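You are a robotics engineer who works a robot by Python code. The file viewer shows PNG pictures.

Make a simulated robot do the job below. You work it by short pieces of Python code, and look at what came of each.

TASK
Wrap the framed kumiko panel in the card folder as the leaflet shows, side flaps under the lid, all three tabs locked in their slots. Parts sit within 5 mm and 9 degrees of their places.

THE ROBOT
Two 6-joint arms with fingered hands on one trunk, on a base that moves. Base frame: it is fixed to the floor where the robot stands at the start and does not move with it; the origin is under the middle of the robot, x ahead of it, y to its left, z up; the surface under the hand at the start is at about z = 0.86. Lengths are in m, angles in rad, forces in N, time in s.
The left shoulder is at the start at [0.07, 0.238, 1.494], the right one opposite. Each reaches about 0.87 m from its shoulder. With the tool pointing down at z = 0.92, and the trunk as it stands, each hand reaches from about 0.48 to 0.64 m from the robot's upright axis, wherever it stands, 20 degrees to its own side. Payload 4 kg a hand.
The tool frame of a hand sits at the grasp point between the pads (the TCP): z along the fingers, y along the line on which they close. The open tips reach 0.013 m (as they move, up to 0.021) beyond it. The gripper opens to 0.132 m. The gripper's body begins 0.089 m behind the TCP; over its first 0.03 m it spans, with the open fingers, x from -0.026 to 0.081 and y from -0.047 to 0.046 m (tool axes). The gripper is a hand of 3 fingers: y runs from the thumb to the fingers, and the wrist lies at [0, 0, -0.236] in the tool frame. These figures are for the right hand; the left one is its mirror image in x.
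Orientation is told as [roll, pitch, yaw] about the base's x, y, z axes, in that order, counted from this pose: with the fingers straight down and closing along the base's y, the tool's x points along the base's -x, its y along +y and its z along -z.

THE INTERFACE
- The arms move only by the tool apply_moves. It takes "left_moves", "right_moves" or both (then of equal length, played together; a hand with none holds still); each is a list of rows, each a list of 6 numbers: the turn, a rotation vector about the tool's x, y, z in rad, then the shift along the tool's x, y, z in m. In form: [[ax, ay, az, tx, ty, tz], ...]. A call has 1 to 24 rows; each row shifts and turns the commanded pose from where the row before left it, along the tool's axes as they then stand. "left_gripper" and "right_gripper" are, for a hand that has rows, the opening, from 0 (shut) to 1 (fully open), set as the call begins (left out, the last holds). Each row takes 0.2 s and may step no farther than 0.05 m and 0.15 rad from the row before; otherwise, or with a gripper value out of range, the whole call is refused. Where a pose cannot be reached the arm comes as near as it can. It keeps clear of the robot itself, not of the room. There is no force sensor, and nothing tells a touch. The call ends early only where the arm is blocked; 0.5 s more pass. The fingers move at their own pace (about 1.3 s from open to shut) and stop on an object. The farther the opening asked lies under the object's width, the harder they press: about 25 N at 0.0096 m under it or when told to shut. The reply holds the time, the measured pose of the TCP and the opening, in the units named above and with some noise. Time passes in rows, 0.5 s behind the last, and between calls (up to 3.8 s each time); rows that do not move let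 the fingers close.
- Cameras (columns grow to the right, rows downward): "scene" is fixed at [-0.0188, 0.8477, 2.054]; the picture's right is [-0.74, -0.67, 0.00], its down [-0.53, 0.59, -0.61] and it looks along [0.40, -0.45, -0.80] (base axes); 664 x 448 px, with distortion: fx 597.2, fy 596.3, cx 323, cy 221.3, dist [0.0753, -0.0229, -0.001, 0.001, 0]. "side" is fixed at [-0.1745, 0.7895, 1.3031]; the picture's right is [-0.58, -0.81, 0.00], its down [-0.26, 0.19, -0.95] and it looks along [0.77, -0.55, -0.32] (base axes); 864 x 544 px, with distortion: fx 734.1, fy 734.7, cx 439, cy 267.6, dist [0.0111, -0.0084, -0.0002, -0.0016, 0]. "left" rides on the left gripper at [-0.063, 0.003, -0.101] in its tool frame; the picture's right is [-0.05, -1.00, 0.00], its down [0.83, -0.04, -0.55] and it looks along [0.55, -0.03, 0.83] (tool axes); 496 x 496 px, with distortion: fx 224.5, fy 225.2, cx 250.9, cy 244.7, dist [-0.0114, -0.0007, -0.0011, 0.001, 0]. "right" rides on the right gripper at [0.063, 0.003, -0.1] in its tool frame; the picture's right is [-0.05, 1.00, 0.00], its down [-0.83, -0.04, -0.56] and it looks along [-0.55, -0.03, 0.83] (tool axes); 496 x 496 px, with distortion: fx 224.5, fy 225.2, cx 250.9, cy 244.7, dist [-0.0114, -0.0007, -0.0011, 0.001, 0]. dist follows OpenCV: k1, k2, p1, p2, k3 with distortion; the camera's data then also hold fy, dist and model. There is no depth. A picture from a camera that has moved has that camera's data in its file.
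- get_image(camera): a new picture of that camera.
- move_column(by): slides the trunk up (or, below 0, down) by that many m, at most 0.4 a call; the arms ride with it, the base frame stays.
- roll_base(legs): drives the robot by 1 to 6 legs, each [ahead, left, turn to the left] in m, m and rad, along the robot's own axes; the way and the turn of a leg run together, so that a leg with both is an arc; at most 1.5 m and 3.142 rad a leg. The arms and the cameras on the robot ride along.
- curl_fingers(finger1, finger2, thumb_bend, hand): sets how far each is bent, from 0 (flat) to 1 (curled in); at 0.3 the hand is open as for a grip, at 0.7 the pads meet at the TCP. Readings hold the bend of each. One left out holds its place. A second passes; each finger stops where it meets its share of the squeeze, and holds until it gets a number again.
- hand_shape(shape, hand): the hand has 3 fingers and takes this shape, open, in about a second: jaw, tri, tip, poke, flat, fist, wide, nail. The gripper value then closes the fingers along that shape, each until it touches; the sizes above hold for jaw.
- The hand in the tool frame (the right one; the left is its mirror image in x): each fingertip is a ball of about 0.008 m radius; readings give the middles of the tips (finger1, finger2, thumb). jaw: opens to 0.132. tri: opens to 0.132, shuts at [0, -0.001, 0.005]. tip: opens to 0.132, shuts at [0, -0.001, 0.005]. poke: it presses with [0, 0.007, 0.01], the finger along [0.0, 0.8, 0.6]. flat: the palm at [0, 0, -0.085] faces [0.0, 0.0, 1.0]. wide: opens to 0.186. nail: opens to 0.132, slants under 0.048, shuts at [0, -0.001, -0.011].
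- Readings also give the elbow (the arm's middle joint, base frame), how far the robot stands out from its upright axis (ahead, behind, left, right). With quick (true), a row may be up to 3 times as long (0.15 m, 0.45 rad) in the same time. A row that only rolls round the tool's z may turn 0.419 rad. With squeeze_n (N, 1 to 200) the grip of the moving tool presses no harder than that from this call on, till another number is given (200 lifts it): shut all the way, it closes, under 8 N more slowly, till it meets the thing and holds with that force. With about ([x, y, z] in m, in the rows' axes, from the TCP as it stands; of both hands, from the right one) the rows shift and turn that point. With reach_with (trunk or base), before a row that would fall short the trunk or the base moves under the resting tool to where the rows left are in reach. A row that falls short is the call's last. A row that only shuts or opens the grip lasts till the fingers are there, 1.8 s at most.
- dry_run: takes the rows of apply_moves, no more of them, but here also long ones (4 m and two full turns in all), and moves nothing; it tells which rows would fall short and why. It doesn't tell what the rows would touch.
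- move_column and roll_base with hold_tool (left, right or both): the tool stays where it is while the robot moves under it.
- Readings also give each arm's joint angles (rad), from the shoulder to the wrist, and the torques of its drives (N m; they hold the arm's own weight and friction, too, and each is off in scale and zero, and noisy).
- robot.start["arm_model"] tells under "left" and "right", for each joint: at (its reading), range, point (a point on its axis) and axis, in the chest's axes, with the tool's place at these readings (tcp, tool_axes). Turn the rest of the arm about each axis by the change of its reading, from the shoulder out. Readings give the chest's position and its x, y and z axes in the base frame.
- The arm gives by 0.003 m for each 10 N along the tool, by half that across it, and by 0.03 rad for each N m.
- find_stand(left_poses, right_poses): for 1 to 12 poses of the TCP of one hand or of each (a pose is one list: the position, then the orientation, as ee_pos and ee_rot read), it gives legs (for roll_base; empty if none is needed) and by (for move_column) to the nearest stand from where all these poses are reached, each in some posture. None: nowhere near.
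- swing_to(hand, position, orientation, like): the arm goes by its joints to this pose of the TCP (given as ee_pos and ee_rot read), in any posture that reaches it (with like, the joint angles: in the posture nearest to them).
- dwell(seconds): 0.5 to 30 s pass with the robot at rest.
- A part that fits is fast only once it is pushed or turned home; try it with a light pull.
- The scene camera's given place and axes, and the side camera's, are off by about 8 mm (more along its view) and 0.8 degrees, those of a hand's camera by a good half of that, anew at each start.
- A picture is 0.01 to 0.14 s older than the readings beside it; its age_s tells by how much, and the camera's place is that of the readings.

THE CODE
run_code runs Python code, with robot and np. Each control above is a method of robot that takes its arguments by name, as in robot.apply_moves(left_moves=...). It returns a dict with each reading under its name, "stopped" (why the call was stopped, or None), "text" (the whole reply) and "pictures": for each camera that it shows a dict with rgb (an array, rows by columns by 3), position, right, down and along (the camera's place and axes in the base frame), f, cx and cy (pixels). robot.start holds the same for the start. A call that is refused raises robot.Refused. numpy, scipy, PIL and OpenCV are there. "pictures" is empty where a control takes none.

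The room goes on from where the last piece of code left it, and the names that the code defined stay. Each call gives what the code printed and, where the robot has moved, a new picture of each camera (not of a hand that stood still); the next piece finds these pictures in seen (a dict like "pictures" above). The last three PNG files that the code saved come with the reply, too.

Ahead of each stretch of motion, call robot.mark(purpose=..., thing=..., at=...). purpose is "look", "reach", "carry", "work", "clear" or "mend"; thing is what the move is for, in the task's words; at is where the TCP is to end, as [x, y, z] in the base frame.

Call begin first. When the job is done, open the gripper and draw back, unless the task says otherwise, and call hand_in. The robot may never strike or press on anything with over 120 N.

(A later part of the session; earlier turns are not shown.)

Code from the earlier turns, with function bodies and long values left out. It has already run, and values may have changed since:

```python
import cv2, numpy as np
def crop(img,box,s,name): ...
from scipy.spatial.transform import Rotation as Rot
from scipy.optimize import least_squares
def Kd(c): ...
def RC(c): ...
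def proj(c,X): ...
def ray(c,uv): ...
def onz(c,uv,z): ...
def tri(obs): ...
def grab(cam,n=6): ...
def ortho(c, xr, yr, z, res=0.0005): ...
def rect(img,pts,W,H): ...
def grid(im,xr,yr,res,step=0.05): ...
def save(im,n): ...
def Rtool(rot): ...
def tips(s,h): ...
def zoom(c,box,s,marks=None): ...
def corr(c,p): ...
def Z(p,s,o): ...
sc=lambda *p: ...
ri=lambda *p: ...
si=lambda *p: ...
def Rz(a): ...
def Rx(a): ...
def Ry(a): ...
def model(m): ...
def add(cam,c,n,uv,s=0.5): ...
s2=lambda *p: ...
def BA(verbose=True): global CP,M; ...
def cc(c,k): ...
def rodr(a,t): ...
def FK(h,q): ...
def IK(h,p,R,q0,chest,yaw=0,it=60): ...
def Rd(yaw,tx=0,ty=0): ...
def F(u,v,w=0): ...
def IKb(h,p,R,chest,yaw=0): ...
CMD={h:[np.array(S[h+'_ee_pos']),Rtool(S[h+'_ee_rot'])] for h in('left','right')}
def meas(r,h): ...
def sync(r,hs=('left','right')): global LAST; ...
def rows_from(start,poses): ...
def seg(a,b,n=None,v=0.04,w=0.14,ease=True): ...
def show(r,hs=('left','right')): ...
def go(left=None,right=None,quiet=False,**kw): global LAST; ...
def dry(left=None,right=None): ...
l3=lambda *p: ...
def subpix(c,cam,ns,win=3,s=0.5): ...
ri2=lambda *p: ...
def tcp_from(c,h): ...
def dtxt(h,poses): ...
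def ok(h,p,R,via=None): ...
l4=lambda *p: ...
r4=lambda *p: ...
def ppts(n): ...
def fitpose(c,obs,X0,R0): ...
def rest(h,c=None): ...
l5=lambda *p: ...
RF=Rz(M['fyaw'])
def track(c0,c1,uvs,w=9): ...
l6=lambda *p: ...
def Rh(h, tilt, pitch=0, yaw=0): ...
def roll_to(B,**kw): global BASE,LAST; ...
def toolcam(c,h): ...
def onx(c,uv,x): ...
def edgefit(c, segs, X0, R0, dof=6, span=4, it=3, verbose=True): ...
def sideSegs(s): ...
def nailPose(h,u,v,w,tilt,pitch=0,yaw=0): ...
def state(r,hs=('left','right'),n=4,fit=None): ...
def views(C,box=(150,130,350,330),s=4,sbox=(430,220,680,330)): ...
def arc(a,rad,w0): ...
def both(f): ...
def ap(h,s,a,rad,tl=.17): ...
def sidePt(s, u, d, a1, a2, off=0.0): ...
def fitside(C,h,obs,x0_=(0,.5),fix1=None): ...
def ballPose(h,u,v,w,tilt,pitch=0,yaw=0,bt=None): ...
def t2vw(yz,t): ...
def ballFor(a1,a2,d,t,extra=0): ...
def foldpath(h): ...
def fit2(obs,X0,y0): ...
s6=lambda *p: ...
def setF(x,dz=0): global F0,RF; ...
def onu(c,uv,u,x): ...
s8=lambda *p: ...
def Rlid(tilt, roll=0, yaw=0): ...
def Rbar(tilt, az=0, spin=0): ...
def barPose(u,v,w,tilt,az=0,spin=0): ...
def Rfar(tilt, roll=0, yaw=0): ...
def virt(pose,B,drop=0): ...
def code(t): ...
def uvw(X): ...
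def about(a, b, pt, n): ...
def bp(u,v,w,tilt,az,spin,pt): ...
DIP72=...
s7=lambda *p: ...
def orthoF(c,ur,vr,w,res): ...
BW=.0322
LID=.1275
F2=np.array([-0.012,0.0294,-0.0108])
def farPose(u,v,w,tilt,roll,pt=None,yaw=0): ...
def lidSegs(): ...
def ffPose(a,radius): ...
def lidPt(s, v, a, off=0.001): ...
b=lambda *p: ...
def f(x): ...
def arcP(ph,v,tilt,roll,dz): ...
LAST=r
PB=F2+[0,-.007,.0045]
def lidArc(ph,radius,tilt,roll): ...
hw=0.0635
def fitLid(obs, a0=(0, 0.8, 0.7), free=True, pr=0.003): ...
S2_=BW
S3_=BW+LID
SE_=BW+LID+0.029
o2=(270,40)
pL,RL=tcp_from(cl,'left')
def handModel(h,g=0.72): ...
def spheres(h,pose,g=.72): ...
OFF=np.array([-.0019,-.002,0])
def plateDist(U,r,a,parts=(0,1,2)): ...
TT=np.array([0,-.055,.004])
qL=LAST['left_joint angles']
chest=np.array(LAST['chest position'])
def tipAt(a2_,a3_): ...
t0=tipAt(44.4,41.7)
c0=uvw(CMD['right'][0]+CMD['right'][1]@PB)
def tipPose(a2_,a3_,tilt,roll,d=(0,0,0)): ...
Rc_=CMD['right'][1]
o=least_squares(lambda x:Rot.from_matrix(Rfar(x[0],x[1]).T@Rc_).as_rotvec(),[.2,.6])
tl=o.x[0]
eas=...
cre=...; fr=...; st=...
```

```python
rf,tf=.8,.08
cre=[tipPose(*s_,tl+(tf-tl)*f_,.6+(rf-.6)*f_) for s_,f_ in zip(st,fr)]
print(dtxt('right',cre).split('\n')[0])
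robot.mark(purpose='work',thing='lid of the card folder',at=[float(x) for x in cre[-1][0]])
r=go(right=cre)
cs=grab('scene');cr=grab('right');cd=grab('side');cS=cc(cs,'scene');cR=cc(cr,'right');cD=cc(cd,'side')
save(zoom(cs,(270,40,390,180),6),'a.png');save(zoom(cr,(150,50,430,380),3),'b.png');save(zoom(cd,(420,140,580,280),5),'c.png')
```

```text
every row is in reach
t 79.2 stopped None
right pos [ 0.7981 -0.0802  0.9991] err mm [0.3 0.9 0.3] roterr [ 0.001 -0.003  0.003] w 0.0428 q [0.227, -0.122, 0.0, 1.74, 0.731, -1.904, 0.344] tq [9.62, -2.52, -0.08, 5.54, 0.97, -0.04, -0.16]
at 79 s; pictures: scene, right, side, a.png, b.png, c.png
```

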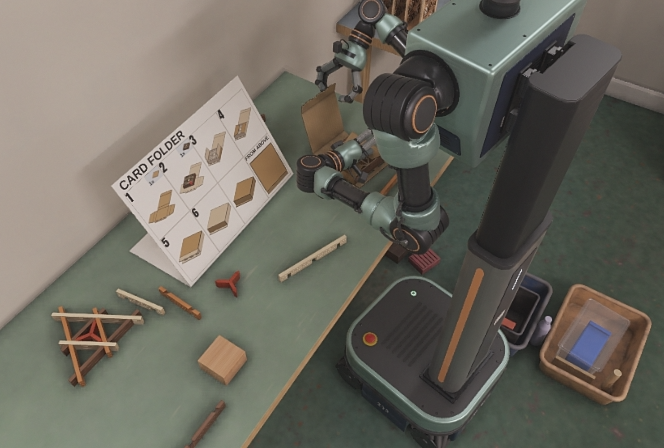

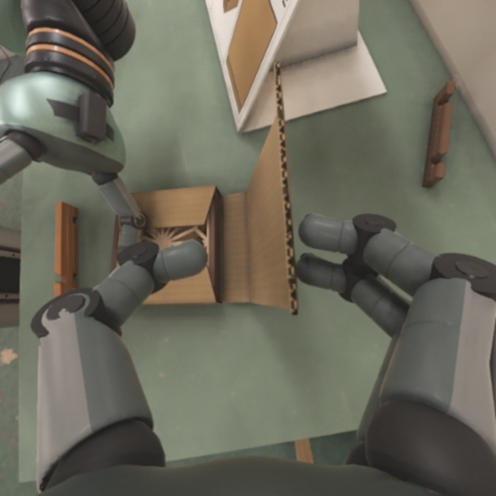

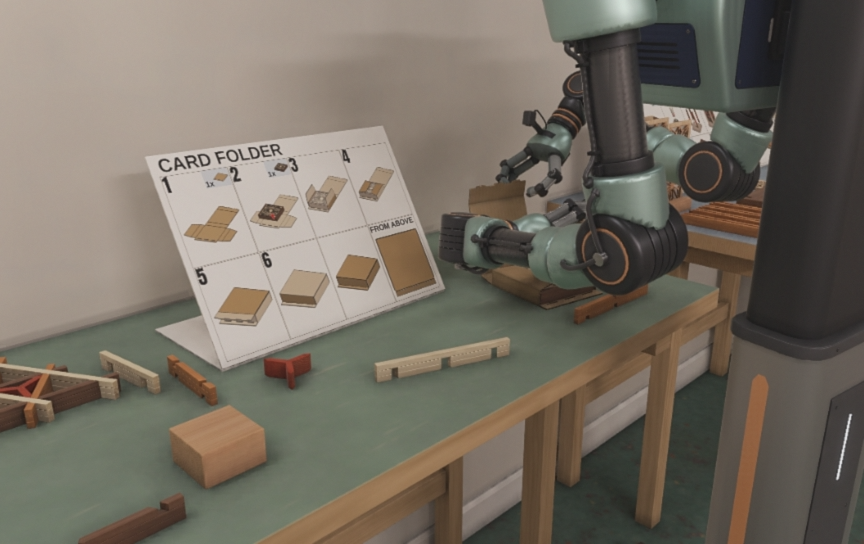

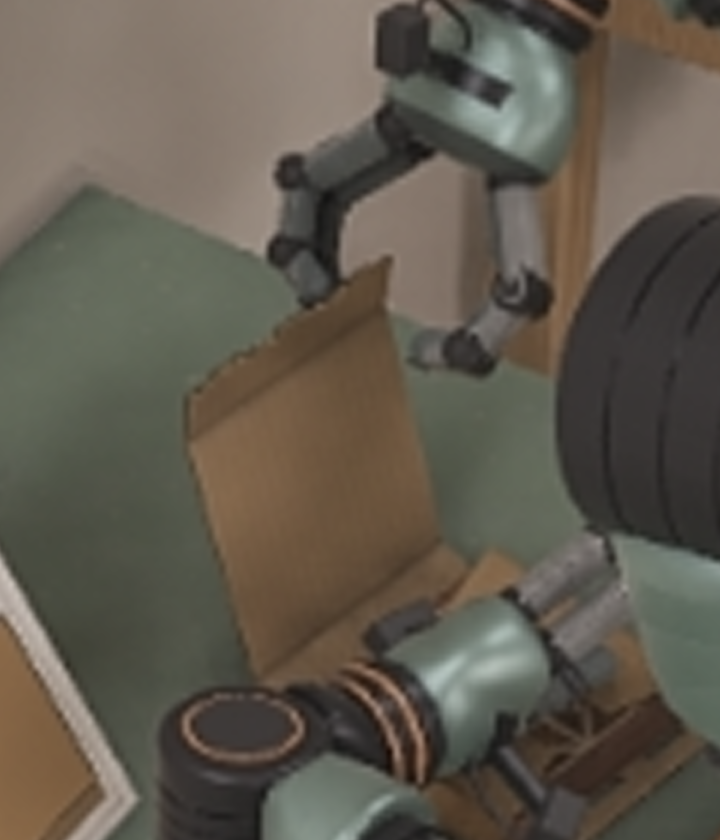

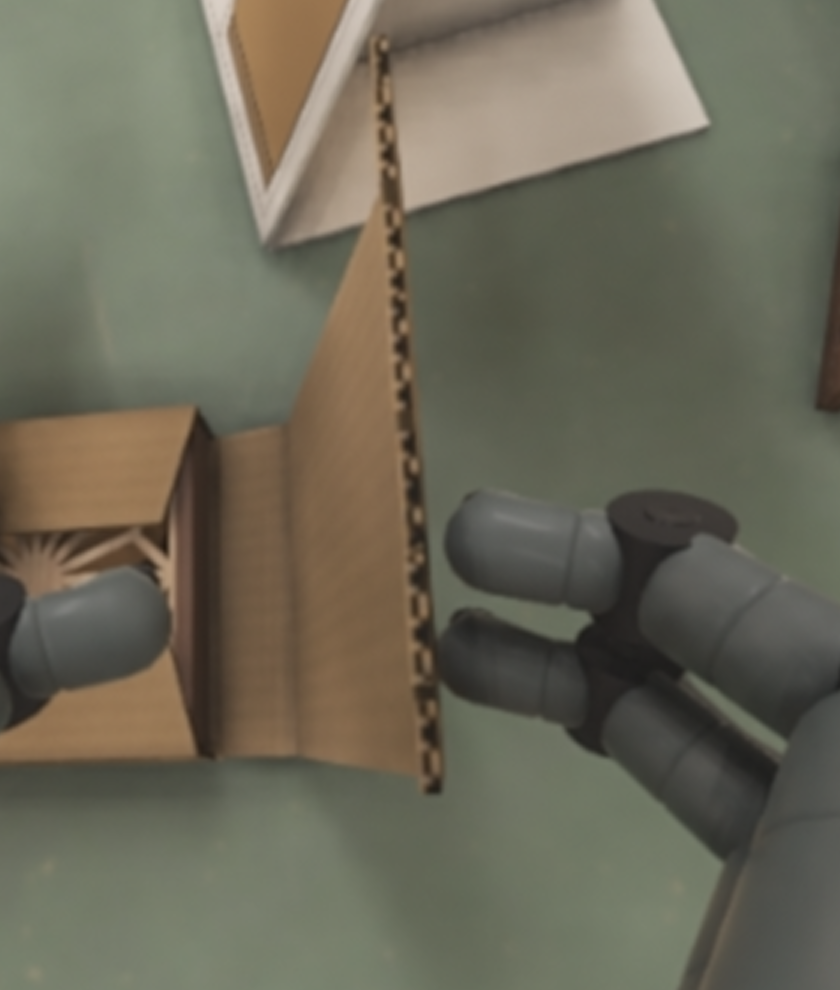

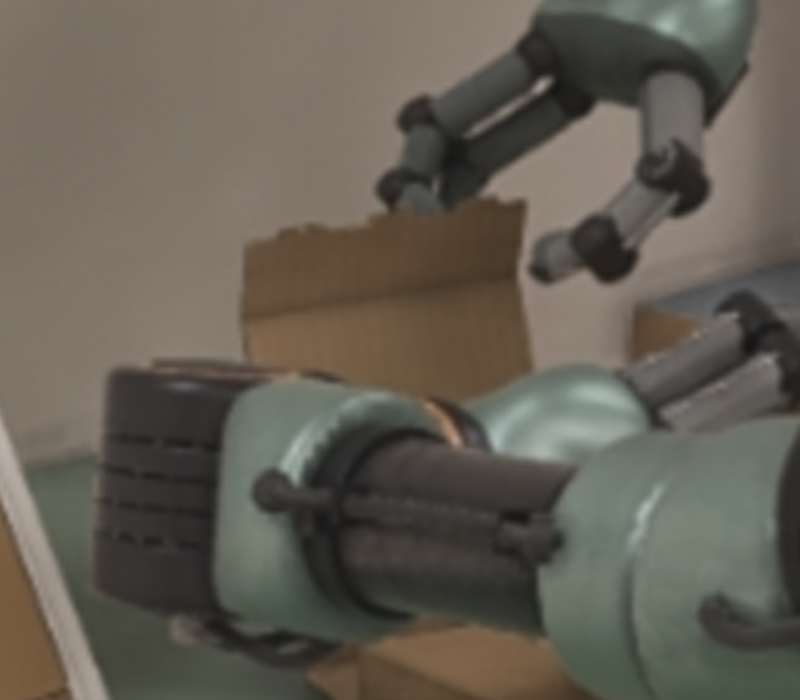

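```python
o=(150,50);s=3
obs=[(cR,0,hw,.001,Z((218,437),s,o)),(cR,S2_,hw,.001,Z((288,424),s,o)),(cR,S2_,-hw,.001,Z((298,756),s,o)),(cR,S3_,hw,.001,Z((382,200),s,o)),(cR,S3_,-hw,.001,Z((420,775),s,o)),(cR,SE_,hw,0,Z((379,36),s,o)),(cR,SE_,-hw,0,Z((432,793),s,o))]
obs2=[(cS,S3_,hw,.001,Z((188,443),6,o2)),(cS,SE_,hw,.001,Z((189,394),6,o2)),(cS,S3_,-hw,.001,Z((387,303),6,o2)),(cS,SE_,-hw,.001,Z((391,256),6,o2)),(cS,S2_,-hw,.001,Z((443,543),6,o2))]
x=fitLid(obs+obs2,(0,1.2,.4))
p,R=tcp_from(cr,'right');print(uvw(p+R@F2),lidPt(SE_+.003,0,x[:3],0)+OFF,lidPt(S3_,0,x[:3],0)+OFF)
```

```text
ang [ 4.9 67.8 18.5] du,dv mm [-2.  -1.8] yaw -0.3 res [-1.5 -0.1  0.7  1.2  0.5 -0.1 -0.4 -7.9 -0.1  1.1  0.8  4.5  0.1  0.2  0.6  0.8  0.3  0.6  0.5  0.8  0.1  0.2  0.   0.3  0.2  0.1 -0.3]
[ 0.1396 -0.0459  0.1341] [ 0.1308 -0.002   0.1575] [ 0.1315 -0.002   0.1256]
at 79 s; pictures: none, as the robot has not moved
```

```python
PIP72=np.array([0,-.061,-.053])
pipNow=uvw(pL+RL@PIP72);pipCmd=uvw(CMD['left'][0]+CMD['left'][1]@PIP72);print(pipNow,pipCmd,uvw(CMD['left'][0]+CMD['left'][1]@TT))
o=least_squares(lambda x:Rot.from_matrix(Rbar(*x).T@CMD['left'][1]).as_rotvec(),[1.38,.15,.35]);print(o.x)
a3=20
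for tilt,az,spin in((1.38,.15,.35),(1.38,.15,.7),(1.46,.15,.35),(1.46,.15,.55),(1.46,.15,.65),(1.5,.15,.35),(1.5,.15,.5),(1.5,.15,.6),(1.54,.15,.35),(1.54,.15,.5),(1.54,.15,.6),(1.5,.08,.55)):
    P_=bp(*(pipNow+[-.011*(spin-.35),0,0]),tilt,az,spin,PIP72);U,r_=spheres('left',P_)
    row=[]
    for th in(55,50,47,44,41,38,35,32,29,26,23):
        a1_=min(95,180-th-58);d=plateDist(U,r_,np.radians([a1_,180-th-a1_,a3]));row.append('%5.1f(%d)'%(d.min()*1e3,d.argmin()))
    q,e,mg,pts=IK('left',*P_,qL,chest)
    print(tilt,az,spin,' '.join(row),'low %.3f'%(U[:,2]-r_)[21:].min(),'tip',np.round(U[20],3),'%.2f'%mg)
```

```text
[-0.0268  0.0269  0.0429] [-0.0269  0.0274  0.0405] [-0.0341 -0.0293  0.0362]
[1.3862 0.1546 0.3531]
1.38 0.15 0.35  10.1(65)  -4.2(21) -10.2(21)  -2.3(21)  -2.0(42)   0.2(42)   3.1(85)   2.5(0)  -2.4(0)  -7.1(1) -11.8(1) low 0.063 tip [-0.034 -0.03   0.038] 0.28
1.38 0.15 0.7  43.0(64)  27.9(64)  18.9(64)  10.2(64)   2.5(64)   2.2(64)   2.8(63)   4.2(86)   5.8(85)   3.3(0)  -2.2(1) low 0.037 tip [-0.036 -0.03   0.039] 0.29
1.46 0.15 0.35  11.0(22)  -4.1(22)  -9.0(22)  -2.6(21)  -1.6(42)   0.4(42)   5.7(85)   5.4(0)   0.6(1)  -4.8(1)  -9.0(1) low 0.059 tip [-0.035 -0.03   0.043] 0.30
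1.46 0.15 0.55  30.1(65)  16.0(65)   8.8(65)   1.5(21)  -2.0(21)   1.6(21)   5.0(42)   5.8(42)   6.2(0)   0.4(1)  -4.6(1) low 0.049 tip [-0.037 -0.03   0.043] 0.31
1.46 0.15 0.65  38.8(64)  24.7(64)  16.9(64)  10.3(64)   4.7(21)   1.6(21)   4.3(21)   7.6(86)   8.2(84)   3.3(1)  -1.9(1) low 0.039 tip [-0.038 -0.03   0.043] 0.31
1.5 0.15 0.35  10.6(22)  -4.6(22) -10.1(22)  -2.0(22)  -1.7(43)   0.8(43)   7.1(85)   6.9(0)   1.7(1)  -3.5(1)  -7.6(1) low 0.057 tip [-0.036 -0.03   0.045] 0.31
1.5 0.15 0.5  26.4(65)  12.1(22)   3.7(22)  -2.8(22)  -2.3(22)   4.6(22)   3.9(43)   7.5(43)   5.7(1)   0.1(1)  -4.6(1) low 0.051 tip [-0.038 -0.03   0.045] 0.32
1.5 0.15 0.6  35.5(64)  22.1(65)  14.7(22)   6.9(22)   1.4(22)   1.3(22)   6.7(22)   7.0(43)   8.4(1)   2.8(1)  -2.2(1) low 0.041 tip [-0.039 -0.03   0.045] 0.32
1.54 0.15 0.35  10.8(22)  -3.7(22)  -7.7(22)  -1.8(22)  -0.9(43)   1.3(43)   8.0(43)   8.4(0)   2.9(1)  -2.2(1)  -6.2(1) low 0.055 tip [-0.037 -0.029  0.047] 0.29
1.54 0.15 0.5  27.0(22)  12.1(22)   3.9(22)  -2.3(22)  -1.7(22)   4.9(22)   4.2(43)   7.8(43)   6.6(1)   1.2(1)  -3.3(1) low 0.049 tip [-0.039 -0.029  0.047] 0.30
1.54 0.15 0.6  36.9(64)  23.1(22)  14.6(22)   6.9(22)   1.6(22)   1.6(22)   7.0(22)   7.2(43)   9.2(1)   3.7(1)  -1.1(1) low 0.039 tip [-0.04  -0.029  0.046] 0.30
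1.5 0.08 0.55  33.0(65)  19.0(65)  11.3(21)   3.7(21)  -0.8(21)   1.2(21)   6.0(42)   5.6(42)   8.2(1)   2.4(1)  -2.7(1) low 0.047 tip [-0.035 -0.03   0.045] 0.31
at 79 s; pictures: none, as the robot has not moved
```

```python
def tp(u,v,w,tilt,roll,yaw=0): return farPose(u,v,w,tilt,roll,pt=TT,yaw=yaw)
def pushPose(a1_,a2_,s,tilt,roll,yaw=0,v=-.04,gap=0.):
    # thumb's distal link on the outer face of the lid (support incl. the lid's right edge)
    a=np.radians([a1_,a2_,0]);A=a[0]+a[1];n=np.array([np.sin(A),0,-np.cos(A)])
    R=Rfar(tilt,roll,yaw);d=RF.T@(R@(DIP72-TT));d/=np.linalg.norm(d)
    L_=(v+.0655)/(-d[1]);k=d@n
    extra=max(0,-k*L_+(.001 if k<0 else 0)*min(1,-k*5))
    P_=lidPt(BW+s,0,a,0)+OFF+n*(.0095+extra+gap);P_[1]=v
    return tp(*P_,tilt,roll,yaw)
def chk(h,poses,q0,ch=None):
    q=np.array(q0,float)
    for P_ in poses:
        q,e,mg,pts=IK(h,*P_,q,chest if ch is None else ch);print(np.round(uvw(P_[0]+P_[1]@TT),3),q.round(2),'%.4f %.2f'%(e,mg))
    return q
chest=np.array(LAST['chest position']);qR=LAST['right_joint angles']
RO=1.15
W=[tp(.095,-.075,.128,.03,.95),tp(.14,-.093,.095,-.05,1.05),tp(.178,-.088,.058,-.1,RO),pushPose(0,38,.104,-.1,RO,gap=.006)]
sched=[(0,38,-.1),(14,47,-.1),(28,55,-.1),(45,57,-.05),(60,57,0),(75,57,.03),(93,57,.08),(92,72,.1),(91,87,.11)]
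PP=[pushPose(a,b,.104,t,RO) for a,b,t in sched]
chk('right',W+PP,qR)
print(dtxt('right',W+PP))
```

```text
[ 0.095 -0.075  0.128] [ 0.31  0.09  0.    1.52  1.05 -1.73  0.24] 0.0000 0.28
[ 0.14  -0.093  0.095] [ 0.42  0.14  0.    1.19  1.18 -1.6  -0.02] 0.0000 0.40
[ 0.178 -0.088  0.058] [ 0.62  0.12  0.    0.68  1.26 -1.5  -0.36] 0.0000 0.50
[ 0.192 -0.04   0.044] [ 0.76  0.04  0.    0.4   1.22 -1.39 -0.48] 0.0000 0.36
[ 0.188 -0.04   0.049] [ 0.7   0.04  0.    0.53  1.21 -1.42 -0.41] 0.0000 0.44
[ 0.158 -0.04   0.092] [ 0.47  0.04  0.    1.05  1.19 -1.52 -0.14] 0.0000 0.45
[ 0.115 -0.04   0.118] [ 0.31  0.05  0.    1.37  1.2  -1.58  0.01] 0.0000 0.43
[ 0.072 -0.04   0.127] [ 0.19  0.06  0.    1.56  1.21 -1.61  0.12] 0.0000 0.39
[ 0.039 -0.04   0.126] [ 0.1   0.06  0.    1.65  1.22 -1.63  0.18] 0.0000 0.38
[ 0.007 -0.04   0.116] [ 0.01  0.07  0.    1.72  1.22 -1.63  0.18] 0.0000 0.38
[-0.025 -0.04   0.093] [-0.08  0.07  0.    1.74  1.22 -1.62  0.16] 0.0000 0.39
[-0.037 -0.04   0.071] [-0.11  0.06  0.    1.69  1.22 -1.6   0.11] 0.0000 0.41
[-0.043 -0.04   0.046] [-0.11  0.06  0.    1.61  1.21 -1.58  0.04] 0.0000 0.43
every row is in reach
right fingertips at the last pose, as now bent (base frame): [[0.732, -0.1, 0.916], [0.729, -0.11, 0.894], [0.67, -0.105, 0.912]]
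at 79 s; pictures: scene, side
```

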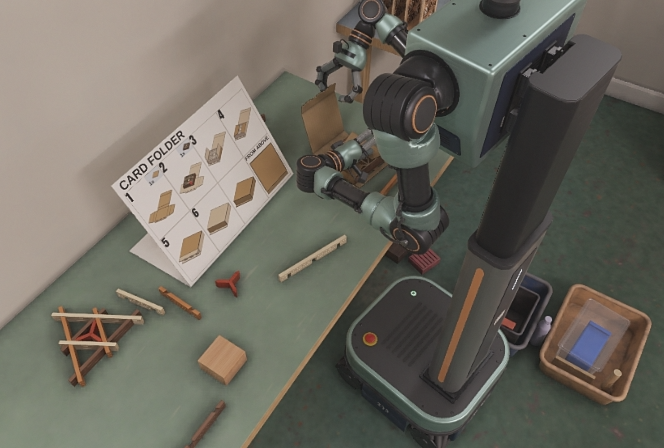

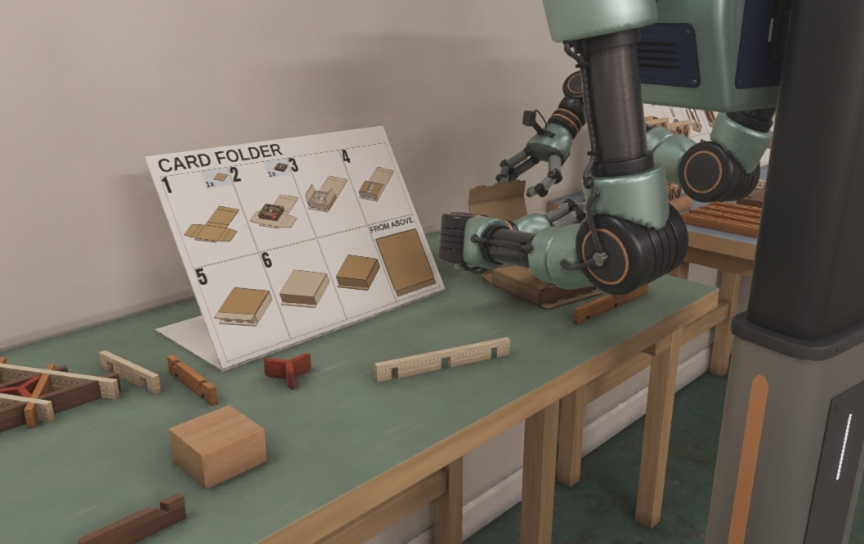

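```python
from scipy.interpolate import PchipInterpolator
from scipy.spatial.transform import RotationSpline
def smooth(start,way,ns,pt):
    # way: poses; ns: rows to each; pchip through the tool point pt
    P_=[start]+list(way);t=np.r_[0,np.cumsum(ns)]
    X=PchipInterpolator(t,[p+R@pt for p,R in P_]);R0_=P_[0][1]
    rv=PchipInterpolator(t,[Rot.from_matrix(R0_.T@R).as_rotvec() for p,R in P_])
    out=[]
    for k in range(1,t[-1]+1):
        R=R0_@Rot.from_rotvec(rv(k)).as_matrix();out.append((X(k)-R@pt,R))
    return out
W=[tp(.092,-.072,.130,.03,.95),tp(.138,-.094,.098,-.05,1.06),tp(.176,-.088,.056,-.1,RO),pushPose(0,38,.098,-.1,RO,gap=.007)]
RW=smooth(CMD['right'],W,[5,2,2,3],TT)
for P_ in RW:
    U,r_=spheres('right',P_);print(np.round(U[20],3),[ '%.1f'%(1e3*plateDist(U,r_,np.radians([0,a,20])).min()) for a in(33,38,43,55,70)],'low %.3f'%(U[:,2]-r_).min())
Lk=bp(*(pipCmd+[-.011*.31,0,.0005]),1.48,.155,.66,PIP72)
LW=about(CMD['left'],Lk,PIP72,8)
U,r_=spheres('left',Lk);print(U[20],(U[:,2]-r_)[21:].min(),U[21:][(U[:,2]-r_)[21:].argmin()])
dry(left=LW,right=RW)
```

```text
[ 0.056 -0.034  0.139] ['49.3', '37.1', '24.9', '-4.9', '18.5'] low 0.113
[ 0.062 -0.043  0.137] ['44.6', '32.2', '19.7', '-10.0', '24.0'] low 0.112
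[ 0.07  -0.052  0.136] ['37.4', '24.6', '11.9', '-4.0', '32.4'] low 0.111
[ 0.08  -0.062  0.133] ['28.5', '15.4', '2.7', '6.0', '43.0'] low 0.110
[ 0.092 -0.072  0.13 ] ['21.4', '10.0', '4.0', '17.5', '36.4'] low 0.108
[ 0.113 -0.086  0.118] ['19.9', '18.7', '18.4', '40.6', '20.3'] low 0.100
[ 0.138 -0.094  0.098] ['30.3', '33.7', '40.3', '25.0', '20.2'] low 0.085
[ 0.16  -0.092  0.075] ['27.3', '22.1', '18.4', '19.8', '36.4'] low 0.065
[ 0.176 -0.088  0.056] ['13.0', '14.1', '18.0', '32.8', '53.1'] low 0.048
[ 0.182 -0.079  0.048] ['6.5', '12.5', '19.7', '37.5', '58.0'] low 0.039
[ 0.186 -0.062  0.042] ['3.2', '11.0', '18.7', '36.8', '57.9'] low 0.034
[ 0.188 -0.04   0.04 ] ['-4.4', '3.4', '11.5', '30.4', '52.8'] low 0.031
[-0.0396 -0.0291  0.0417] 0.03453900776407283 [-0.1212  0.1083  0.0505]
every row is in reach
left fingertips at the last pose, as now bent (base frame): [[0.572, -0.077, 0.978], [0.591, -0.081, 0.993], [0.65, -0.079, 0.898]]
right fingertips at the last pose, as now bent (base frame): [[0.959, -0.102, 0.928], [0.96, -0.112, 0.906], [0.899, -0.107, 0.911]]
at 79 s; pictures: scene, side
```

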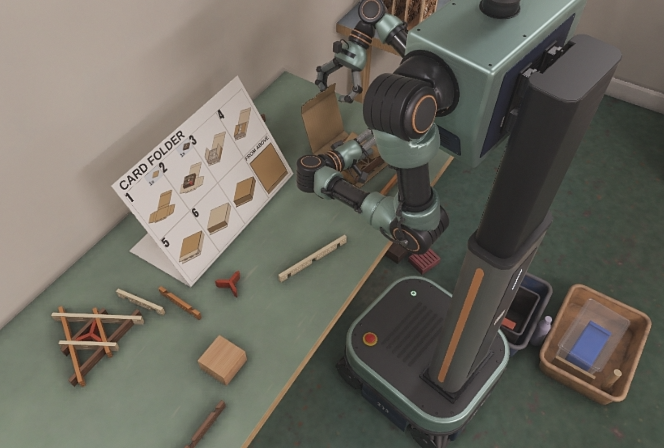

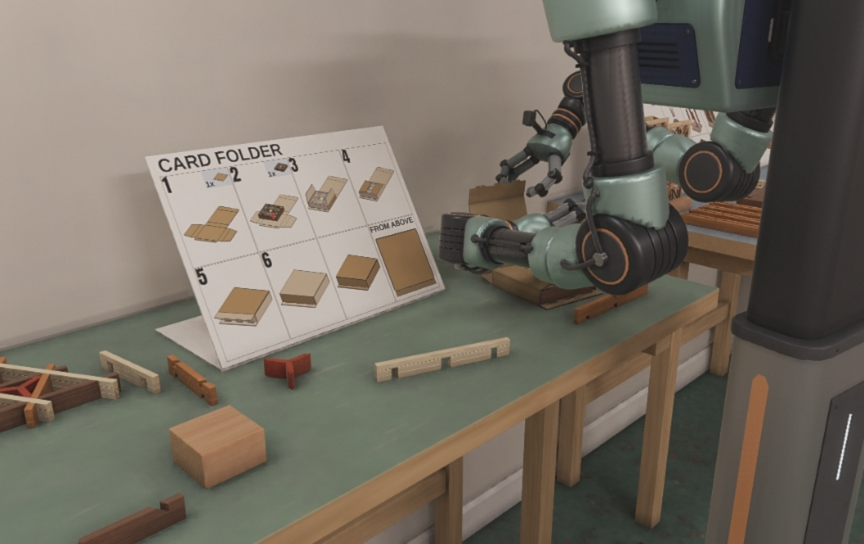

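```python
robot.mark(purpose='reach',thing='lid of the card folder',at=[float(x) for x in RW[-1][0]])
r=go(left=LW,right=RW,right_gripper=.72)
print(r['right_fingertips'],r['left_fingertips'])
cs=grab('scene');cr=grab('right');cd=grab('side');cl=grab('left');cS=cc(cs,'scene');cR=cc(cr,'right');cD=cc(cd,'side');cL=cc(cl,'left')
save(zoom(cs,(260,50,400,200),6),'a.png');save(zoom(cr,(0,60,330,390),3),'b.png')
```

```text
t 83.0 stopped None
left pos [ 0.6168 -0.0756  0.9451] err mm [ 1.6 -0.9 -1.7] roterr [ 0.003 -0.017  0.004] w 0.0958 q [-0.307, -0.089, 0.0, 1.665, 1.384, -1.667, -2.471] tq [0.79, -2.39, -1.08, 2.18, -0.48, -0.48, 0.17]
right pos [ 0.9316 -0.0978  0.9097] err mm [ 1.1 -0.8  1.1] roterr [-0.001 -0.003  0.004] w 0.0955 q [0.681, 0.044, 0.0, 0.541, 1.215, -1.417, -0.429] tq [12.78, -1.41, -0.74, 5.22, 1.38, -0.5, -0.21]
[[0.0113, 0.0559, 0.0049], [-0.0113, 0.0561, 0.0053], [-0.0004, -0.0554, 0.0046]] [[-0.0119, 0.0549, 0.0047], [0.0113, 0.0552, 0.0047], [-0.0001, -0.0566, 0.0039]]
at 83 s; pictures: scene, right, left, side, a.png, b.png
```

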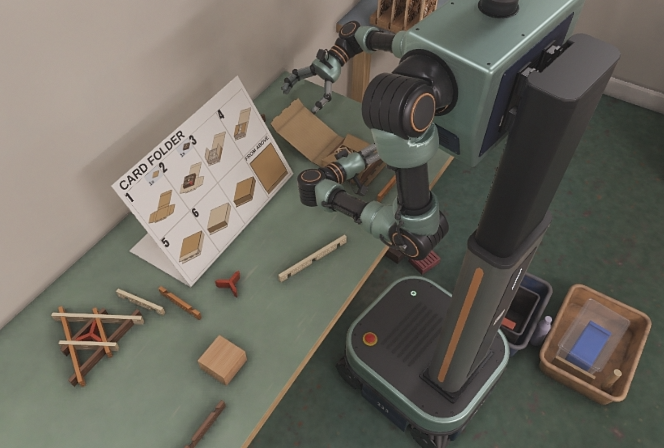

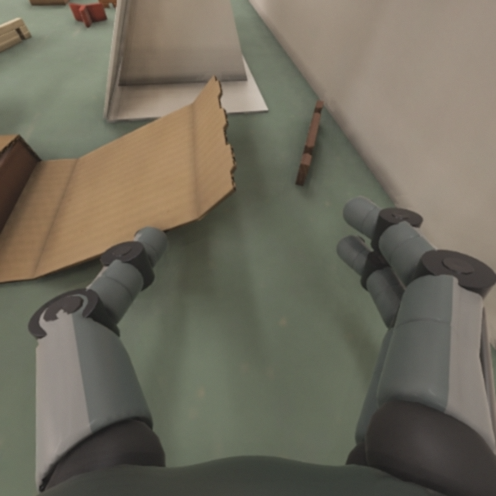

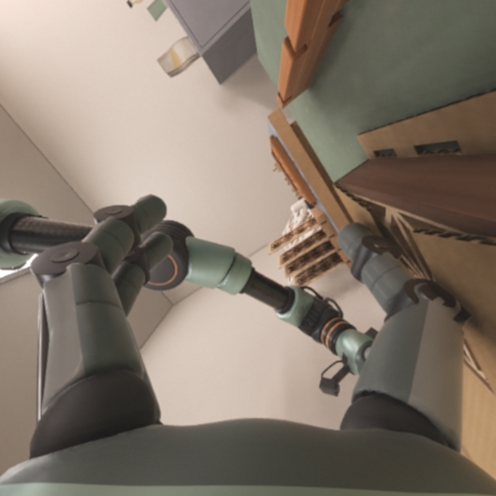

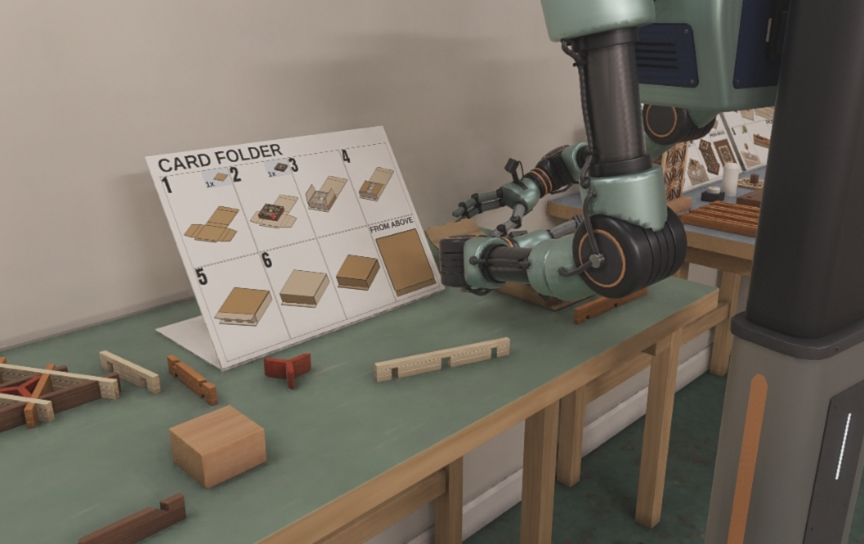

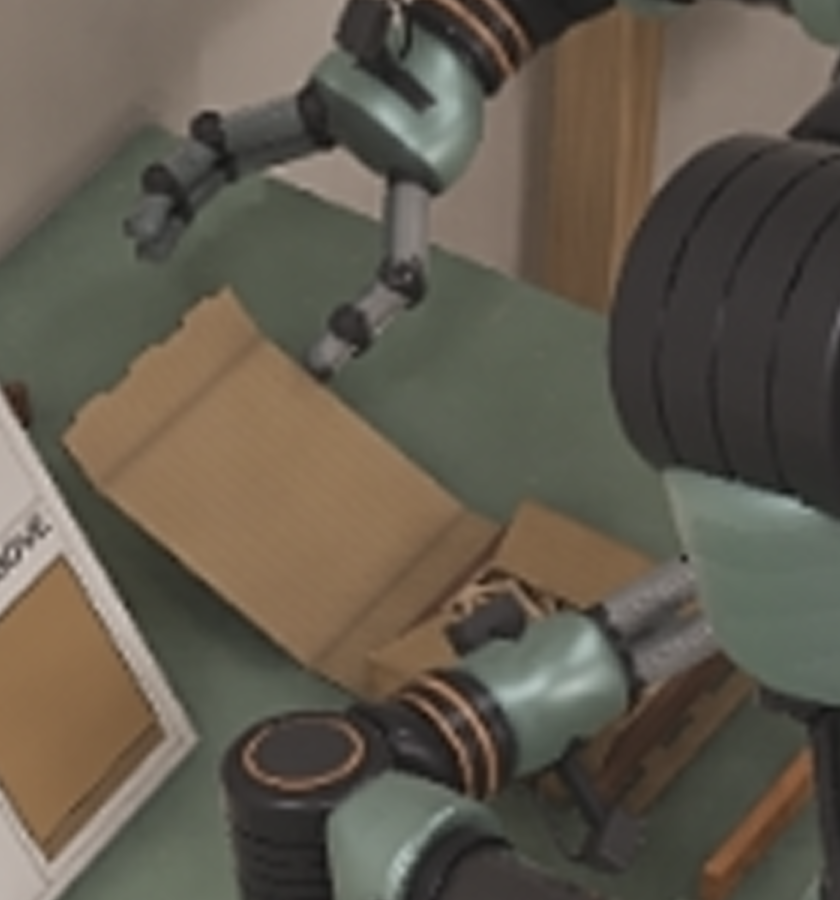

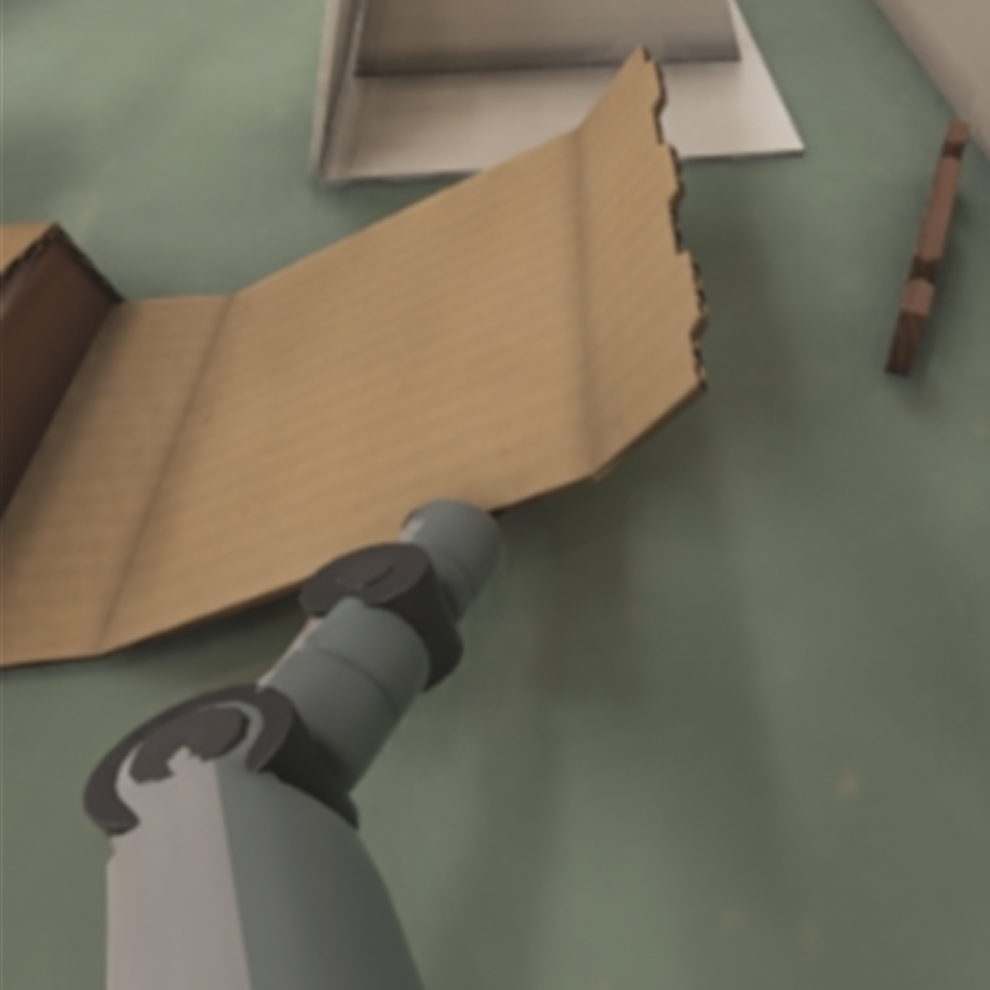

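```python
def fitLid2(obs,a0=(0,.5,.3),x0=(0,0,0),extra=()):
    def f(x):
        r=[]
        for c,s,v,off,uv in obs:
            P=lidPt(s,v,x[:3],off);P=Rz(x[5])@P+np.array([x[3],x[4],0]);r+=list(proj(c,F(*P))-uv)
        for c,P,uv in extra:
            P=Rz(x[5])@np.array(P)+np.array([x[3],x[4],0]);r+=list(proj(c,F(*P))-uv)
        return np.array(r)
    o=least_squares(f,list(a0)+list(x0));print('ang',np.degrees(o.x[:3]).round(1),'du,dv mm',(o.x[3:5]*1e3).round(1),'yaw',np.degrees(o.x[5]).round(1),'res',o.fun.round(1));return o.x
o=(0,60);s=3;o2=(260,50)
obs=[(cR,0,hw,.001,Z((122,302),s,o)),(cR,S2_,hw,.001,Z((232,295),s,o)),(cR,S2_,-hw,.001,Z((103,652),s,o)),(cR,S3_,hw,.001,Z((578,128),s,o)),(cR,S3_,-hw,.001,Z((595,474),s,o)),(cR,SE_,hw,.001,Z((641,45),s,o)),(cR,SE_,-hw,.001,Z((700,385),s,o))]
obs2=[(cS,S3_,hw,.001,Z((100,493),6,o2)),(cS,SE_,hw,.001,Z((63,438),6,o2)),(cS,S3_,-hw,.001,Z((261,337),6,o2)),(cS,SE_,-hw,.001,Z((229,287),6,o2)),(cS,S2_,-hw,.001,Z((468,508),6,o2)),(cS,S2_,hw,.001,Z((308,668),6,o2))]
x=fitLid2(obs);x=fitLid2(obs2);x=fitLid2(obs+obs2)
pR,RR=tcp_from(cr,'right');pL,RL=tcp_from(cl,'left')
loc=lambda X:Rz(-x[5])@(uvw(X)-[x[3],x[4],0])
print('right tip',loc(pR+RR@TT),'left tip',loc(pL+RL@TT),'pip',loc(pL+RL@PIP72))
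save(zoom(cl,(280,60,496,400),3),'c.png')
```

```text
ang [-5.2 26.7 23.8] du,dv mm [-5.3  2. ] yaw 8.3 res [-0.7 -2.3  0.4  0.2 -0.5  1.1 -0.1  0.2  0.3 -0.1  0.3 -0.2  0.1 -0.3]
ang [-8.2 29.2 28.7] du,dv mm [-3.3  1.3] yaw 8.1 res [-0.3 -0.4 -0.   0.2  0.2  0.1  0.1  0.  -0.2  0.   0.3  0. ]
ang [-5.1 26.7 23.9] du,dv mm [-5.2  2.1] yaw 8.3 res [-0.6 -2.3  0.4  0.2 -0.5  1.1 -0.   0.2  0.4 -0.1  0.3 -0.2  0.  -0.3 -0.1 -0.5 -0.2  0.3  0.3 -0.1 -0.3 -0.  -0.1  0.1  0.6  0.2]
right tip [ 0.1857 -0.0719  0.0392] left tip [-0.0352 -0.0258  0.0391] pip [-0.0181  0.0289  0.0389]
at 83 s; pictures: c.png
```

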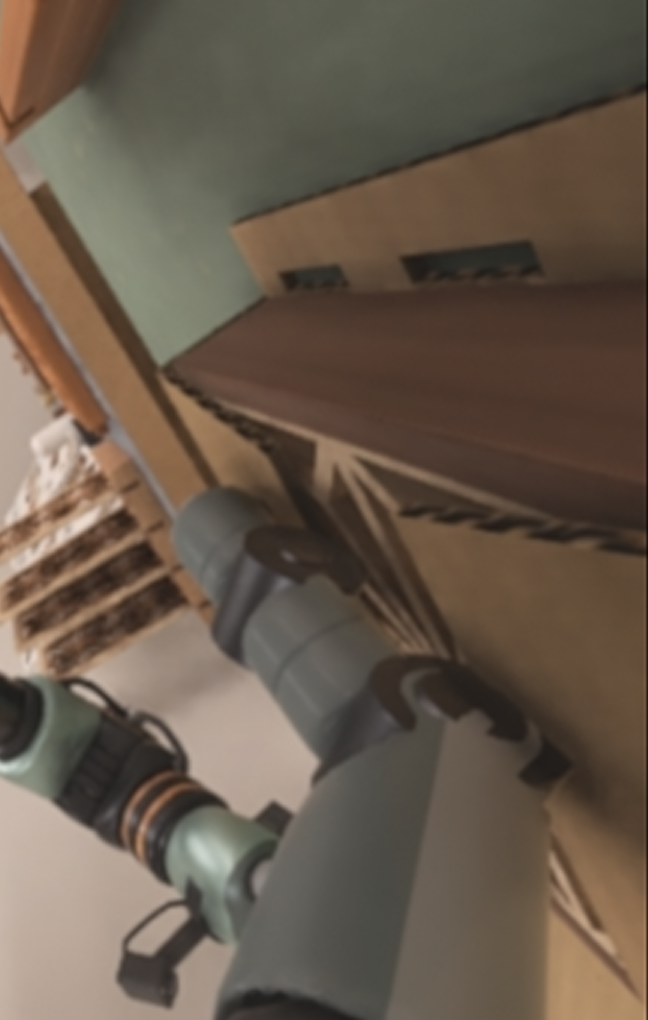

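```python
o3=(280,60)
ext=[(cL,(-.077,-.0635,.002),Z((231,227),3,o3)),(cL,(-.0658,-.012,.002),Z((401,258),3,o3)),(cL,(-.0658,.012,.002),Z((529,240),3,o3)),(cL,(-.0658,-.052,.002),Z((279,273),3,o3)),(cL,(-.0658,-.028,.002),Z((341,264),3,o3))]
x1=fitLid2([],extra=ext+[ext[0]])
x=fitLid2(obs+obs2,extra=ext)
print(onz(cL,Z((231,227),3,o3),M['zt']+.002) if 'zt' in M else M)
```

```text
ang [   0.   119.3 -217.8] du,dv mm [-5.2  8.5] yaw 8.2 res [-1.4  0.9 -0.7 -0.3  1.8 -0.3 -1.1  0.3 -0.5  0.4 -1.4  0.9]
ang [-6.1 28.  24. ] du,dv mm [-4.9  6.4] yaw 7.2 res [ 2.9 -4.5  3.7 -1.   0.8 -1.8  2.2 -0.  -0.7 -0.2  2.5 -0.4 -1.4 -0.1 -0.7 -0.7 -0.7 -0.1  0.5  0.  -0.  -0.  -0.5  0.7 -0.5  0.5 -2.8 -0.6 -2.3 -0.6 -0.3
  0.6 -2.6 -1.1 -2.  -0.4]
[[ 0.615  -0.1124  0.8636]]
at 83 s; pictures: none, as the robot has not moved
```

```python
def fitLid3(obs,extra=(),a0=(0,.5,.3),x0=(0,0,0),prior=None):
    def f(x):
        r=[];T=np.array([x[3],x[4],x[6]])
        for c,s,v,off,uv in obs: r+=list(proj(c,F(*(Rz(x[5])@lidPt(s,v,x[:3],off)+T)))-uv)
        for c,P,uv in extra: r+=list(proj(c,F(*(Rz(x[5])@np.array(P)+T)))-uv)
        if prior is not None: r+=list(prior(x))
        return np.array(r)
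    o=least_squares(f,list(a0)+list(x0)+[0]);print('ang',np.degrees(o.x[:3]).round(1),'du,dv,dz mm',(o.x[[3,4,6]]*1e3).round(1),'yaw',np.degrees(o.x[5]).round(1),'res',o.fun.round(1));return o.x
x=fitLid3(obs[1:]+obs2,ext)
x=fitLid3(obs[1:]+obs2,ext,prior=lambda x:[x[0]/.01])
save(zoom(cr,(0,60,330,390),3,[proj(cR,F(*(Rz(x[5])@lidPt(s_,v_,x[:3],.001)+[x[3],x[4],x[6]]))) for s_ in(0,S2_,S3_,SE_) for v_ in(hw,-hw)]),'b.png')
```

```text
ang [-2.7 24.7 25. ] du,dv,dz mm [-4.1  4.5 -1.7] yaw 7.5 res [ 3.4 -0.3  1.4 -0.1  2.3 -0.2  0.9  0.1  2.1 -1.4 -0.2 -0.6 -0.6 -1.  -0.5 -0.4  0.3 -0.4 -0.  -0.5 -0.5  0.3 -0.3  0.1 -1.  -0.6 -1.2 -1.5 -0.3 -0.8 -1.
 -1.4 -0.6 -1. ]
ang [-0.4 22.2 25.9] du,dv,dz mm [-3.9  3.8 -2.2] yaw 7.6 res [ 2.9 -0.6  0.6  0.1  2.6 -0.3  1.7  0.3  2.2 -1.9  0.2 -0.9 -0.6 -1.3 -0.4 -0.7  0.3 -0.6 -0.  -0.7 -0.4 -0.1 -0.2 -0.2 -0.6 -0.6 -1.  -1.7 -0.5 -1.2 -0.6
 -1.5 -0.3 -1.2 -0.7]
at 83 s; pictures: b.png
```

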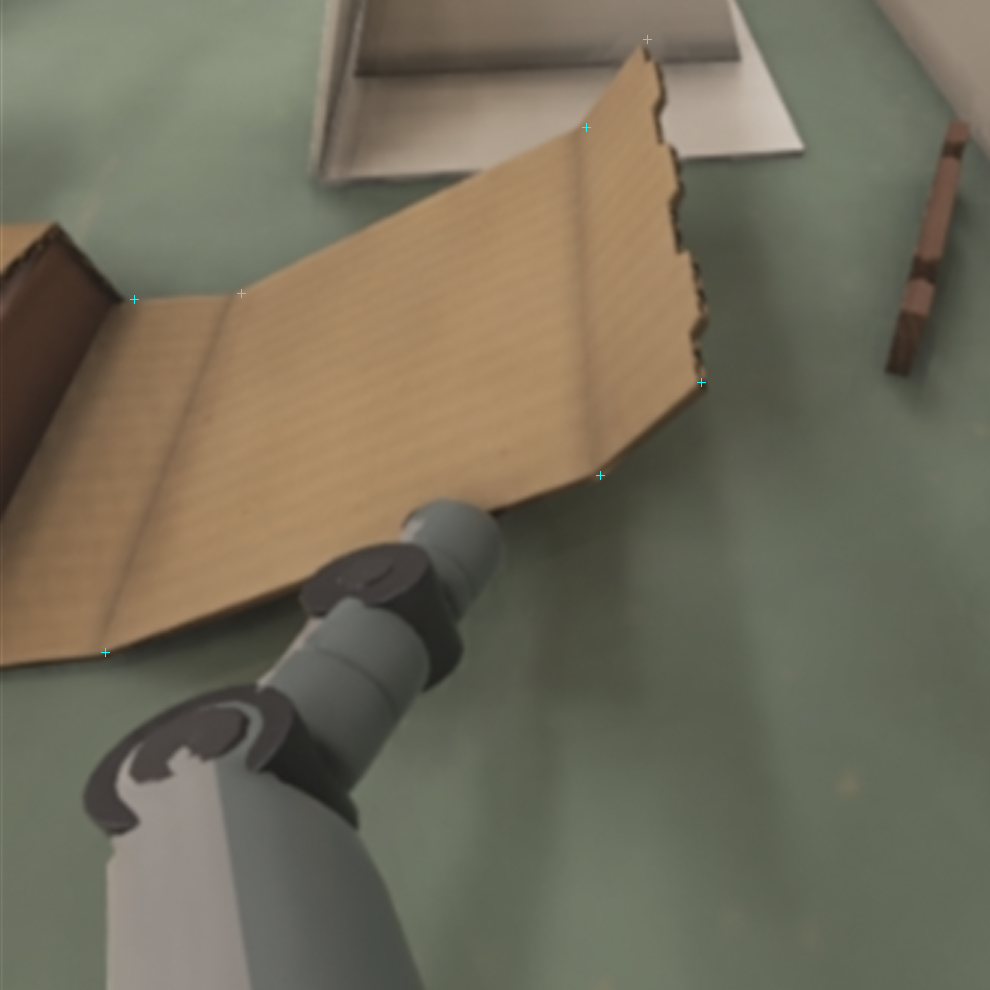

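```python
Cn=F(-.0045,.0035,0);OLD=(M['fx'],M['fy'],M['fyaw'])
setF((Cn[0],Cn[1],OLD[2]+np.radians(7.9)));OFF=np.zeros(3);print(M)
def pushPose(a1_,a2_,s,tilt,roll,yaw=0,v=-.04,gap=0.):
    a=np.radians([a1_,a2_,0]);A=a[0]+a[1];n=np.array([np.sin(A),0,-np.cos(A)])
    R=Rfar(tilt,roll,yaw);d=RF.T@(R@(DIP72-TT));d/=np.linalg.norm(d)
    L_=(v+hw)/(-d[1]);k=d@n
    extra=max(0,-k*L_+(.001 if k<0 else 0)*min(1,-k*5))
    P_=lidPt(BW+s,0,a,0)+OFF+n*(.0095+extra+gap);P_[1]=v
    return tp(*P_,tilt,roll,yaw)
tR=uvw(CMD['right'][0]+CMD['right'][1]@TT);tL=uvw(CMD['left'][0]+CMD['left'][1]@TT);print(tR,tL,uvw(pL+RL@TT),uvw(pL+RL@PIP72))
chest=np.array(LAST['chest position']);qR=LAST['right_joint angles'];qL=LAST['left_joint angles']
YW=-.22
W=[tp(tR[0]+.001,-.084,.036,-.13,1.17,-.16),tp(.192,-.079,.018,-.2,1.2,-.2),tp(.194,-.043,.0135,-.2,1.2,YW)]
RW=smooth(CMD['right'],W,[2,2,3],TT)
chk('right',RW,qR)
for P_ in RW:
    U,r_=spheres('right',P_);print(np.round(U[20],3),[ '%.1f'%(1e3*plateDist(U,r_,np.radians([0,a,24])).min()) for a in(20,22,25,30)],'low %.3f'%(U[:,2]-r_).min())
Lk=bp(tL[0]-.001,tL[1],.0372,1.49,.14,.66,TT)
U,r_=spheres('left',Lk);print('tip',U[20],'pip',U[6],'low',(U[:,2]-r_)[21:].min())
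row=[]
for th in(55,50,47,44,41,38,35,32,29,26,23):
    a1_=min(95,180-th-50);d=plateDist(U,r_,np.radians([a1_,180-th-a1_,24]));row.append('%5.1f(%d)'%(d.min()*1e3,d.argmin()))
print(row)
Lk0=bp(tL[0]-.001,tL[1],.0412,1.49,.14,.66,TT)
LW=about(CMD['left'],Lk0,TT,4)+about(Lk0,Lk,TT,3)
dry(left=LW,right=RW)
```

```text
{'fx': np.float64(0.6842016694581523), 'fy': np.float64(-0.04706417502939276), 'fyaw': np.float64(0.1265626656209024), 'zt': np.float64(0.8615735292315231), 'hw': np.float64(0.06324010356923378), 'hb': np.float64(0.061667576399705853), 'lip': np.float64(0.07713739572122486), 'sw': np.float64(0.027895244271806088), 'sf': np.float64(0.04389085716961678), 'tap': np.float64(0.048677562068471576), 'bw': np.float64(0.03240745828509451), 'lid': np.float64(0.12673691748509716), 'ff': np.float64(0.028396732318373936), 'slx': np.float64(0.06361159404434011), 'sly': np.float64(0.04001399730545128), 'px': np.float64(0.5022054486161167), 'py': np.float64(0.584952821518395), 'pyaw': np.float64(0.21257456557436324), 'pz': np.float64(0.9239192612137128), 'ph': np.float64(0.059587232920812264), 'pi': np.float64(0.052904565256352364), 'pt': np.float64(0.02254584708929577), 'tx1': np.float64(0.5124975881005432), 'ty1': np.float64(-0.29643538849019396), 'tx2': np.float64(1.0971704742427364), 'ty2': np.float64(-0.19919590911343973)}
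[ 0.1844 -0.0695  0.0399] [-0.0393 -0.0275  0.0417] [-0.036  -0.0274  0.0391] [-0.0192  0.0274  0.0389]
[ 0.184 -0.08   0.039] [ 0.7   0.06  0.    0.49  1.24 -1.41 -0.47] 0.0000 0.45
[ 0.185 -0.084  0.036] [ 0.7   0.06  0.    0.47  1.26 -1.4  -0.5 ] 0.0000 0.44
[ 0.189 -0.083  0.027] [ 0.72  0.06  0.    0.39  1.3  -1.36 -0.59] 0.0000 0.36
[ 0.192 -0.079  0.018] [ 0.76  0.06  0.    0.27  1.34 -1.32 -0.69] 0.0000 0.24
[ 0.193 -0.072  0.016] [ 0.74  0.05  0.    0.31  1.34 -1.3  -0.68] 0.0000 0.28
[ 0.194 -0.059  0.014] [ 0.71  0.03  0.    0.36  1.33 -1.29 -0.65] 0.0000 0.33
[ 0.194 -0.043  0.013] [ 0.68  0.    0.    0.42  1.31 -1.27 -0.61] 0.0000 0.39
[ 0.184 -0.08   0.039] ['7.5', '6.8', '7.0', '10.4'] low 0.030
[ 0.185 -0.084  0.036] ['11.1', '11.0', '11.9', '15.6'] low 0.028
[ 0.189 -0.083  0.027] ['11.1', '12.6', '15.5', '21.4'] low 0.018
[ 0.192 -0.079  0.018] ['13.5', '16.1', '20.2', '27.1'] low 0.010
[ 0.193 -0.072  0.016] ['11.5', '14.3', '18.6', '25.4'] low 0.007
[ 0.194 -0.059  0.014] ['7.0', '9.7', '13.8', '20.5'] low 0.006
[ 0.194 -0.043  0.013] ['-0.6', '2.2', '6.2', '12.7'] low 0.005
tip [-0.0403 -0.0275  0.0372] pip [-0.0314  0.0291  0.0361] low 0.029111227898457118
[' 43.6(64)', ' 29.5(65)', ' 21.4(65)', ' 12.8(22)', '  4.8(22)', ' -0.8(22)', '  0.2(22)', '  6.5(22)', '  7.6(42)', '  9.1(85)', '  6.4(1)']
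every row is in reach
left fingertips at the last pose, as now bent (base frame): [[0.571, -0.088, 0.974], [0.59, -0.088, 0.989], [0.65, -0.079, 0.893]]
right fingertips at the last pose, as now bent (base frame): [[0.989, -0.069, 0.909], [0.993, -0.078, 0.887], [0.882, -0.065, 0.876]]
at 83 s; pictures: scene, side
```

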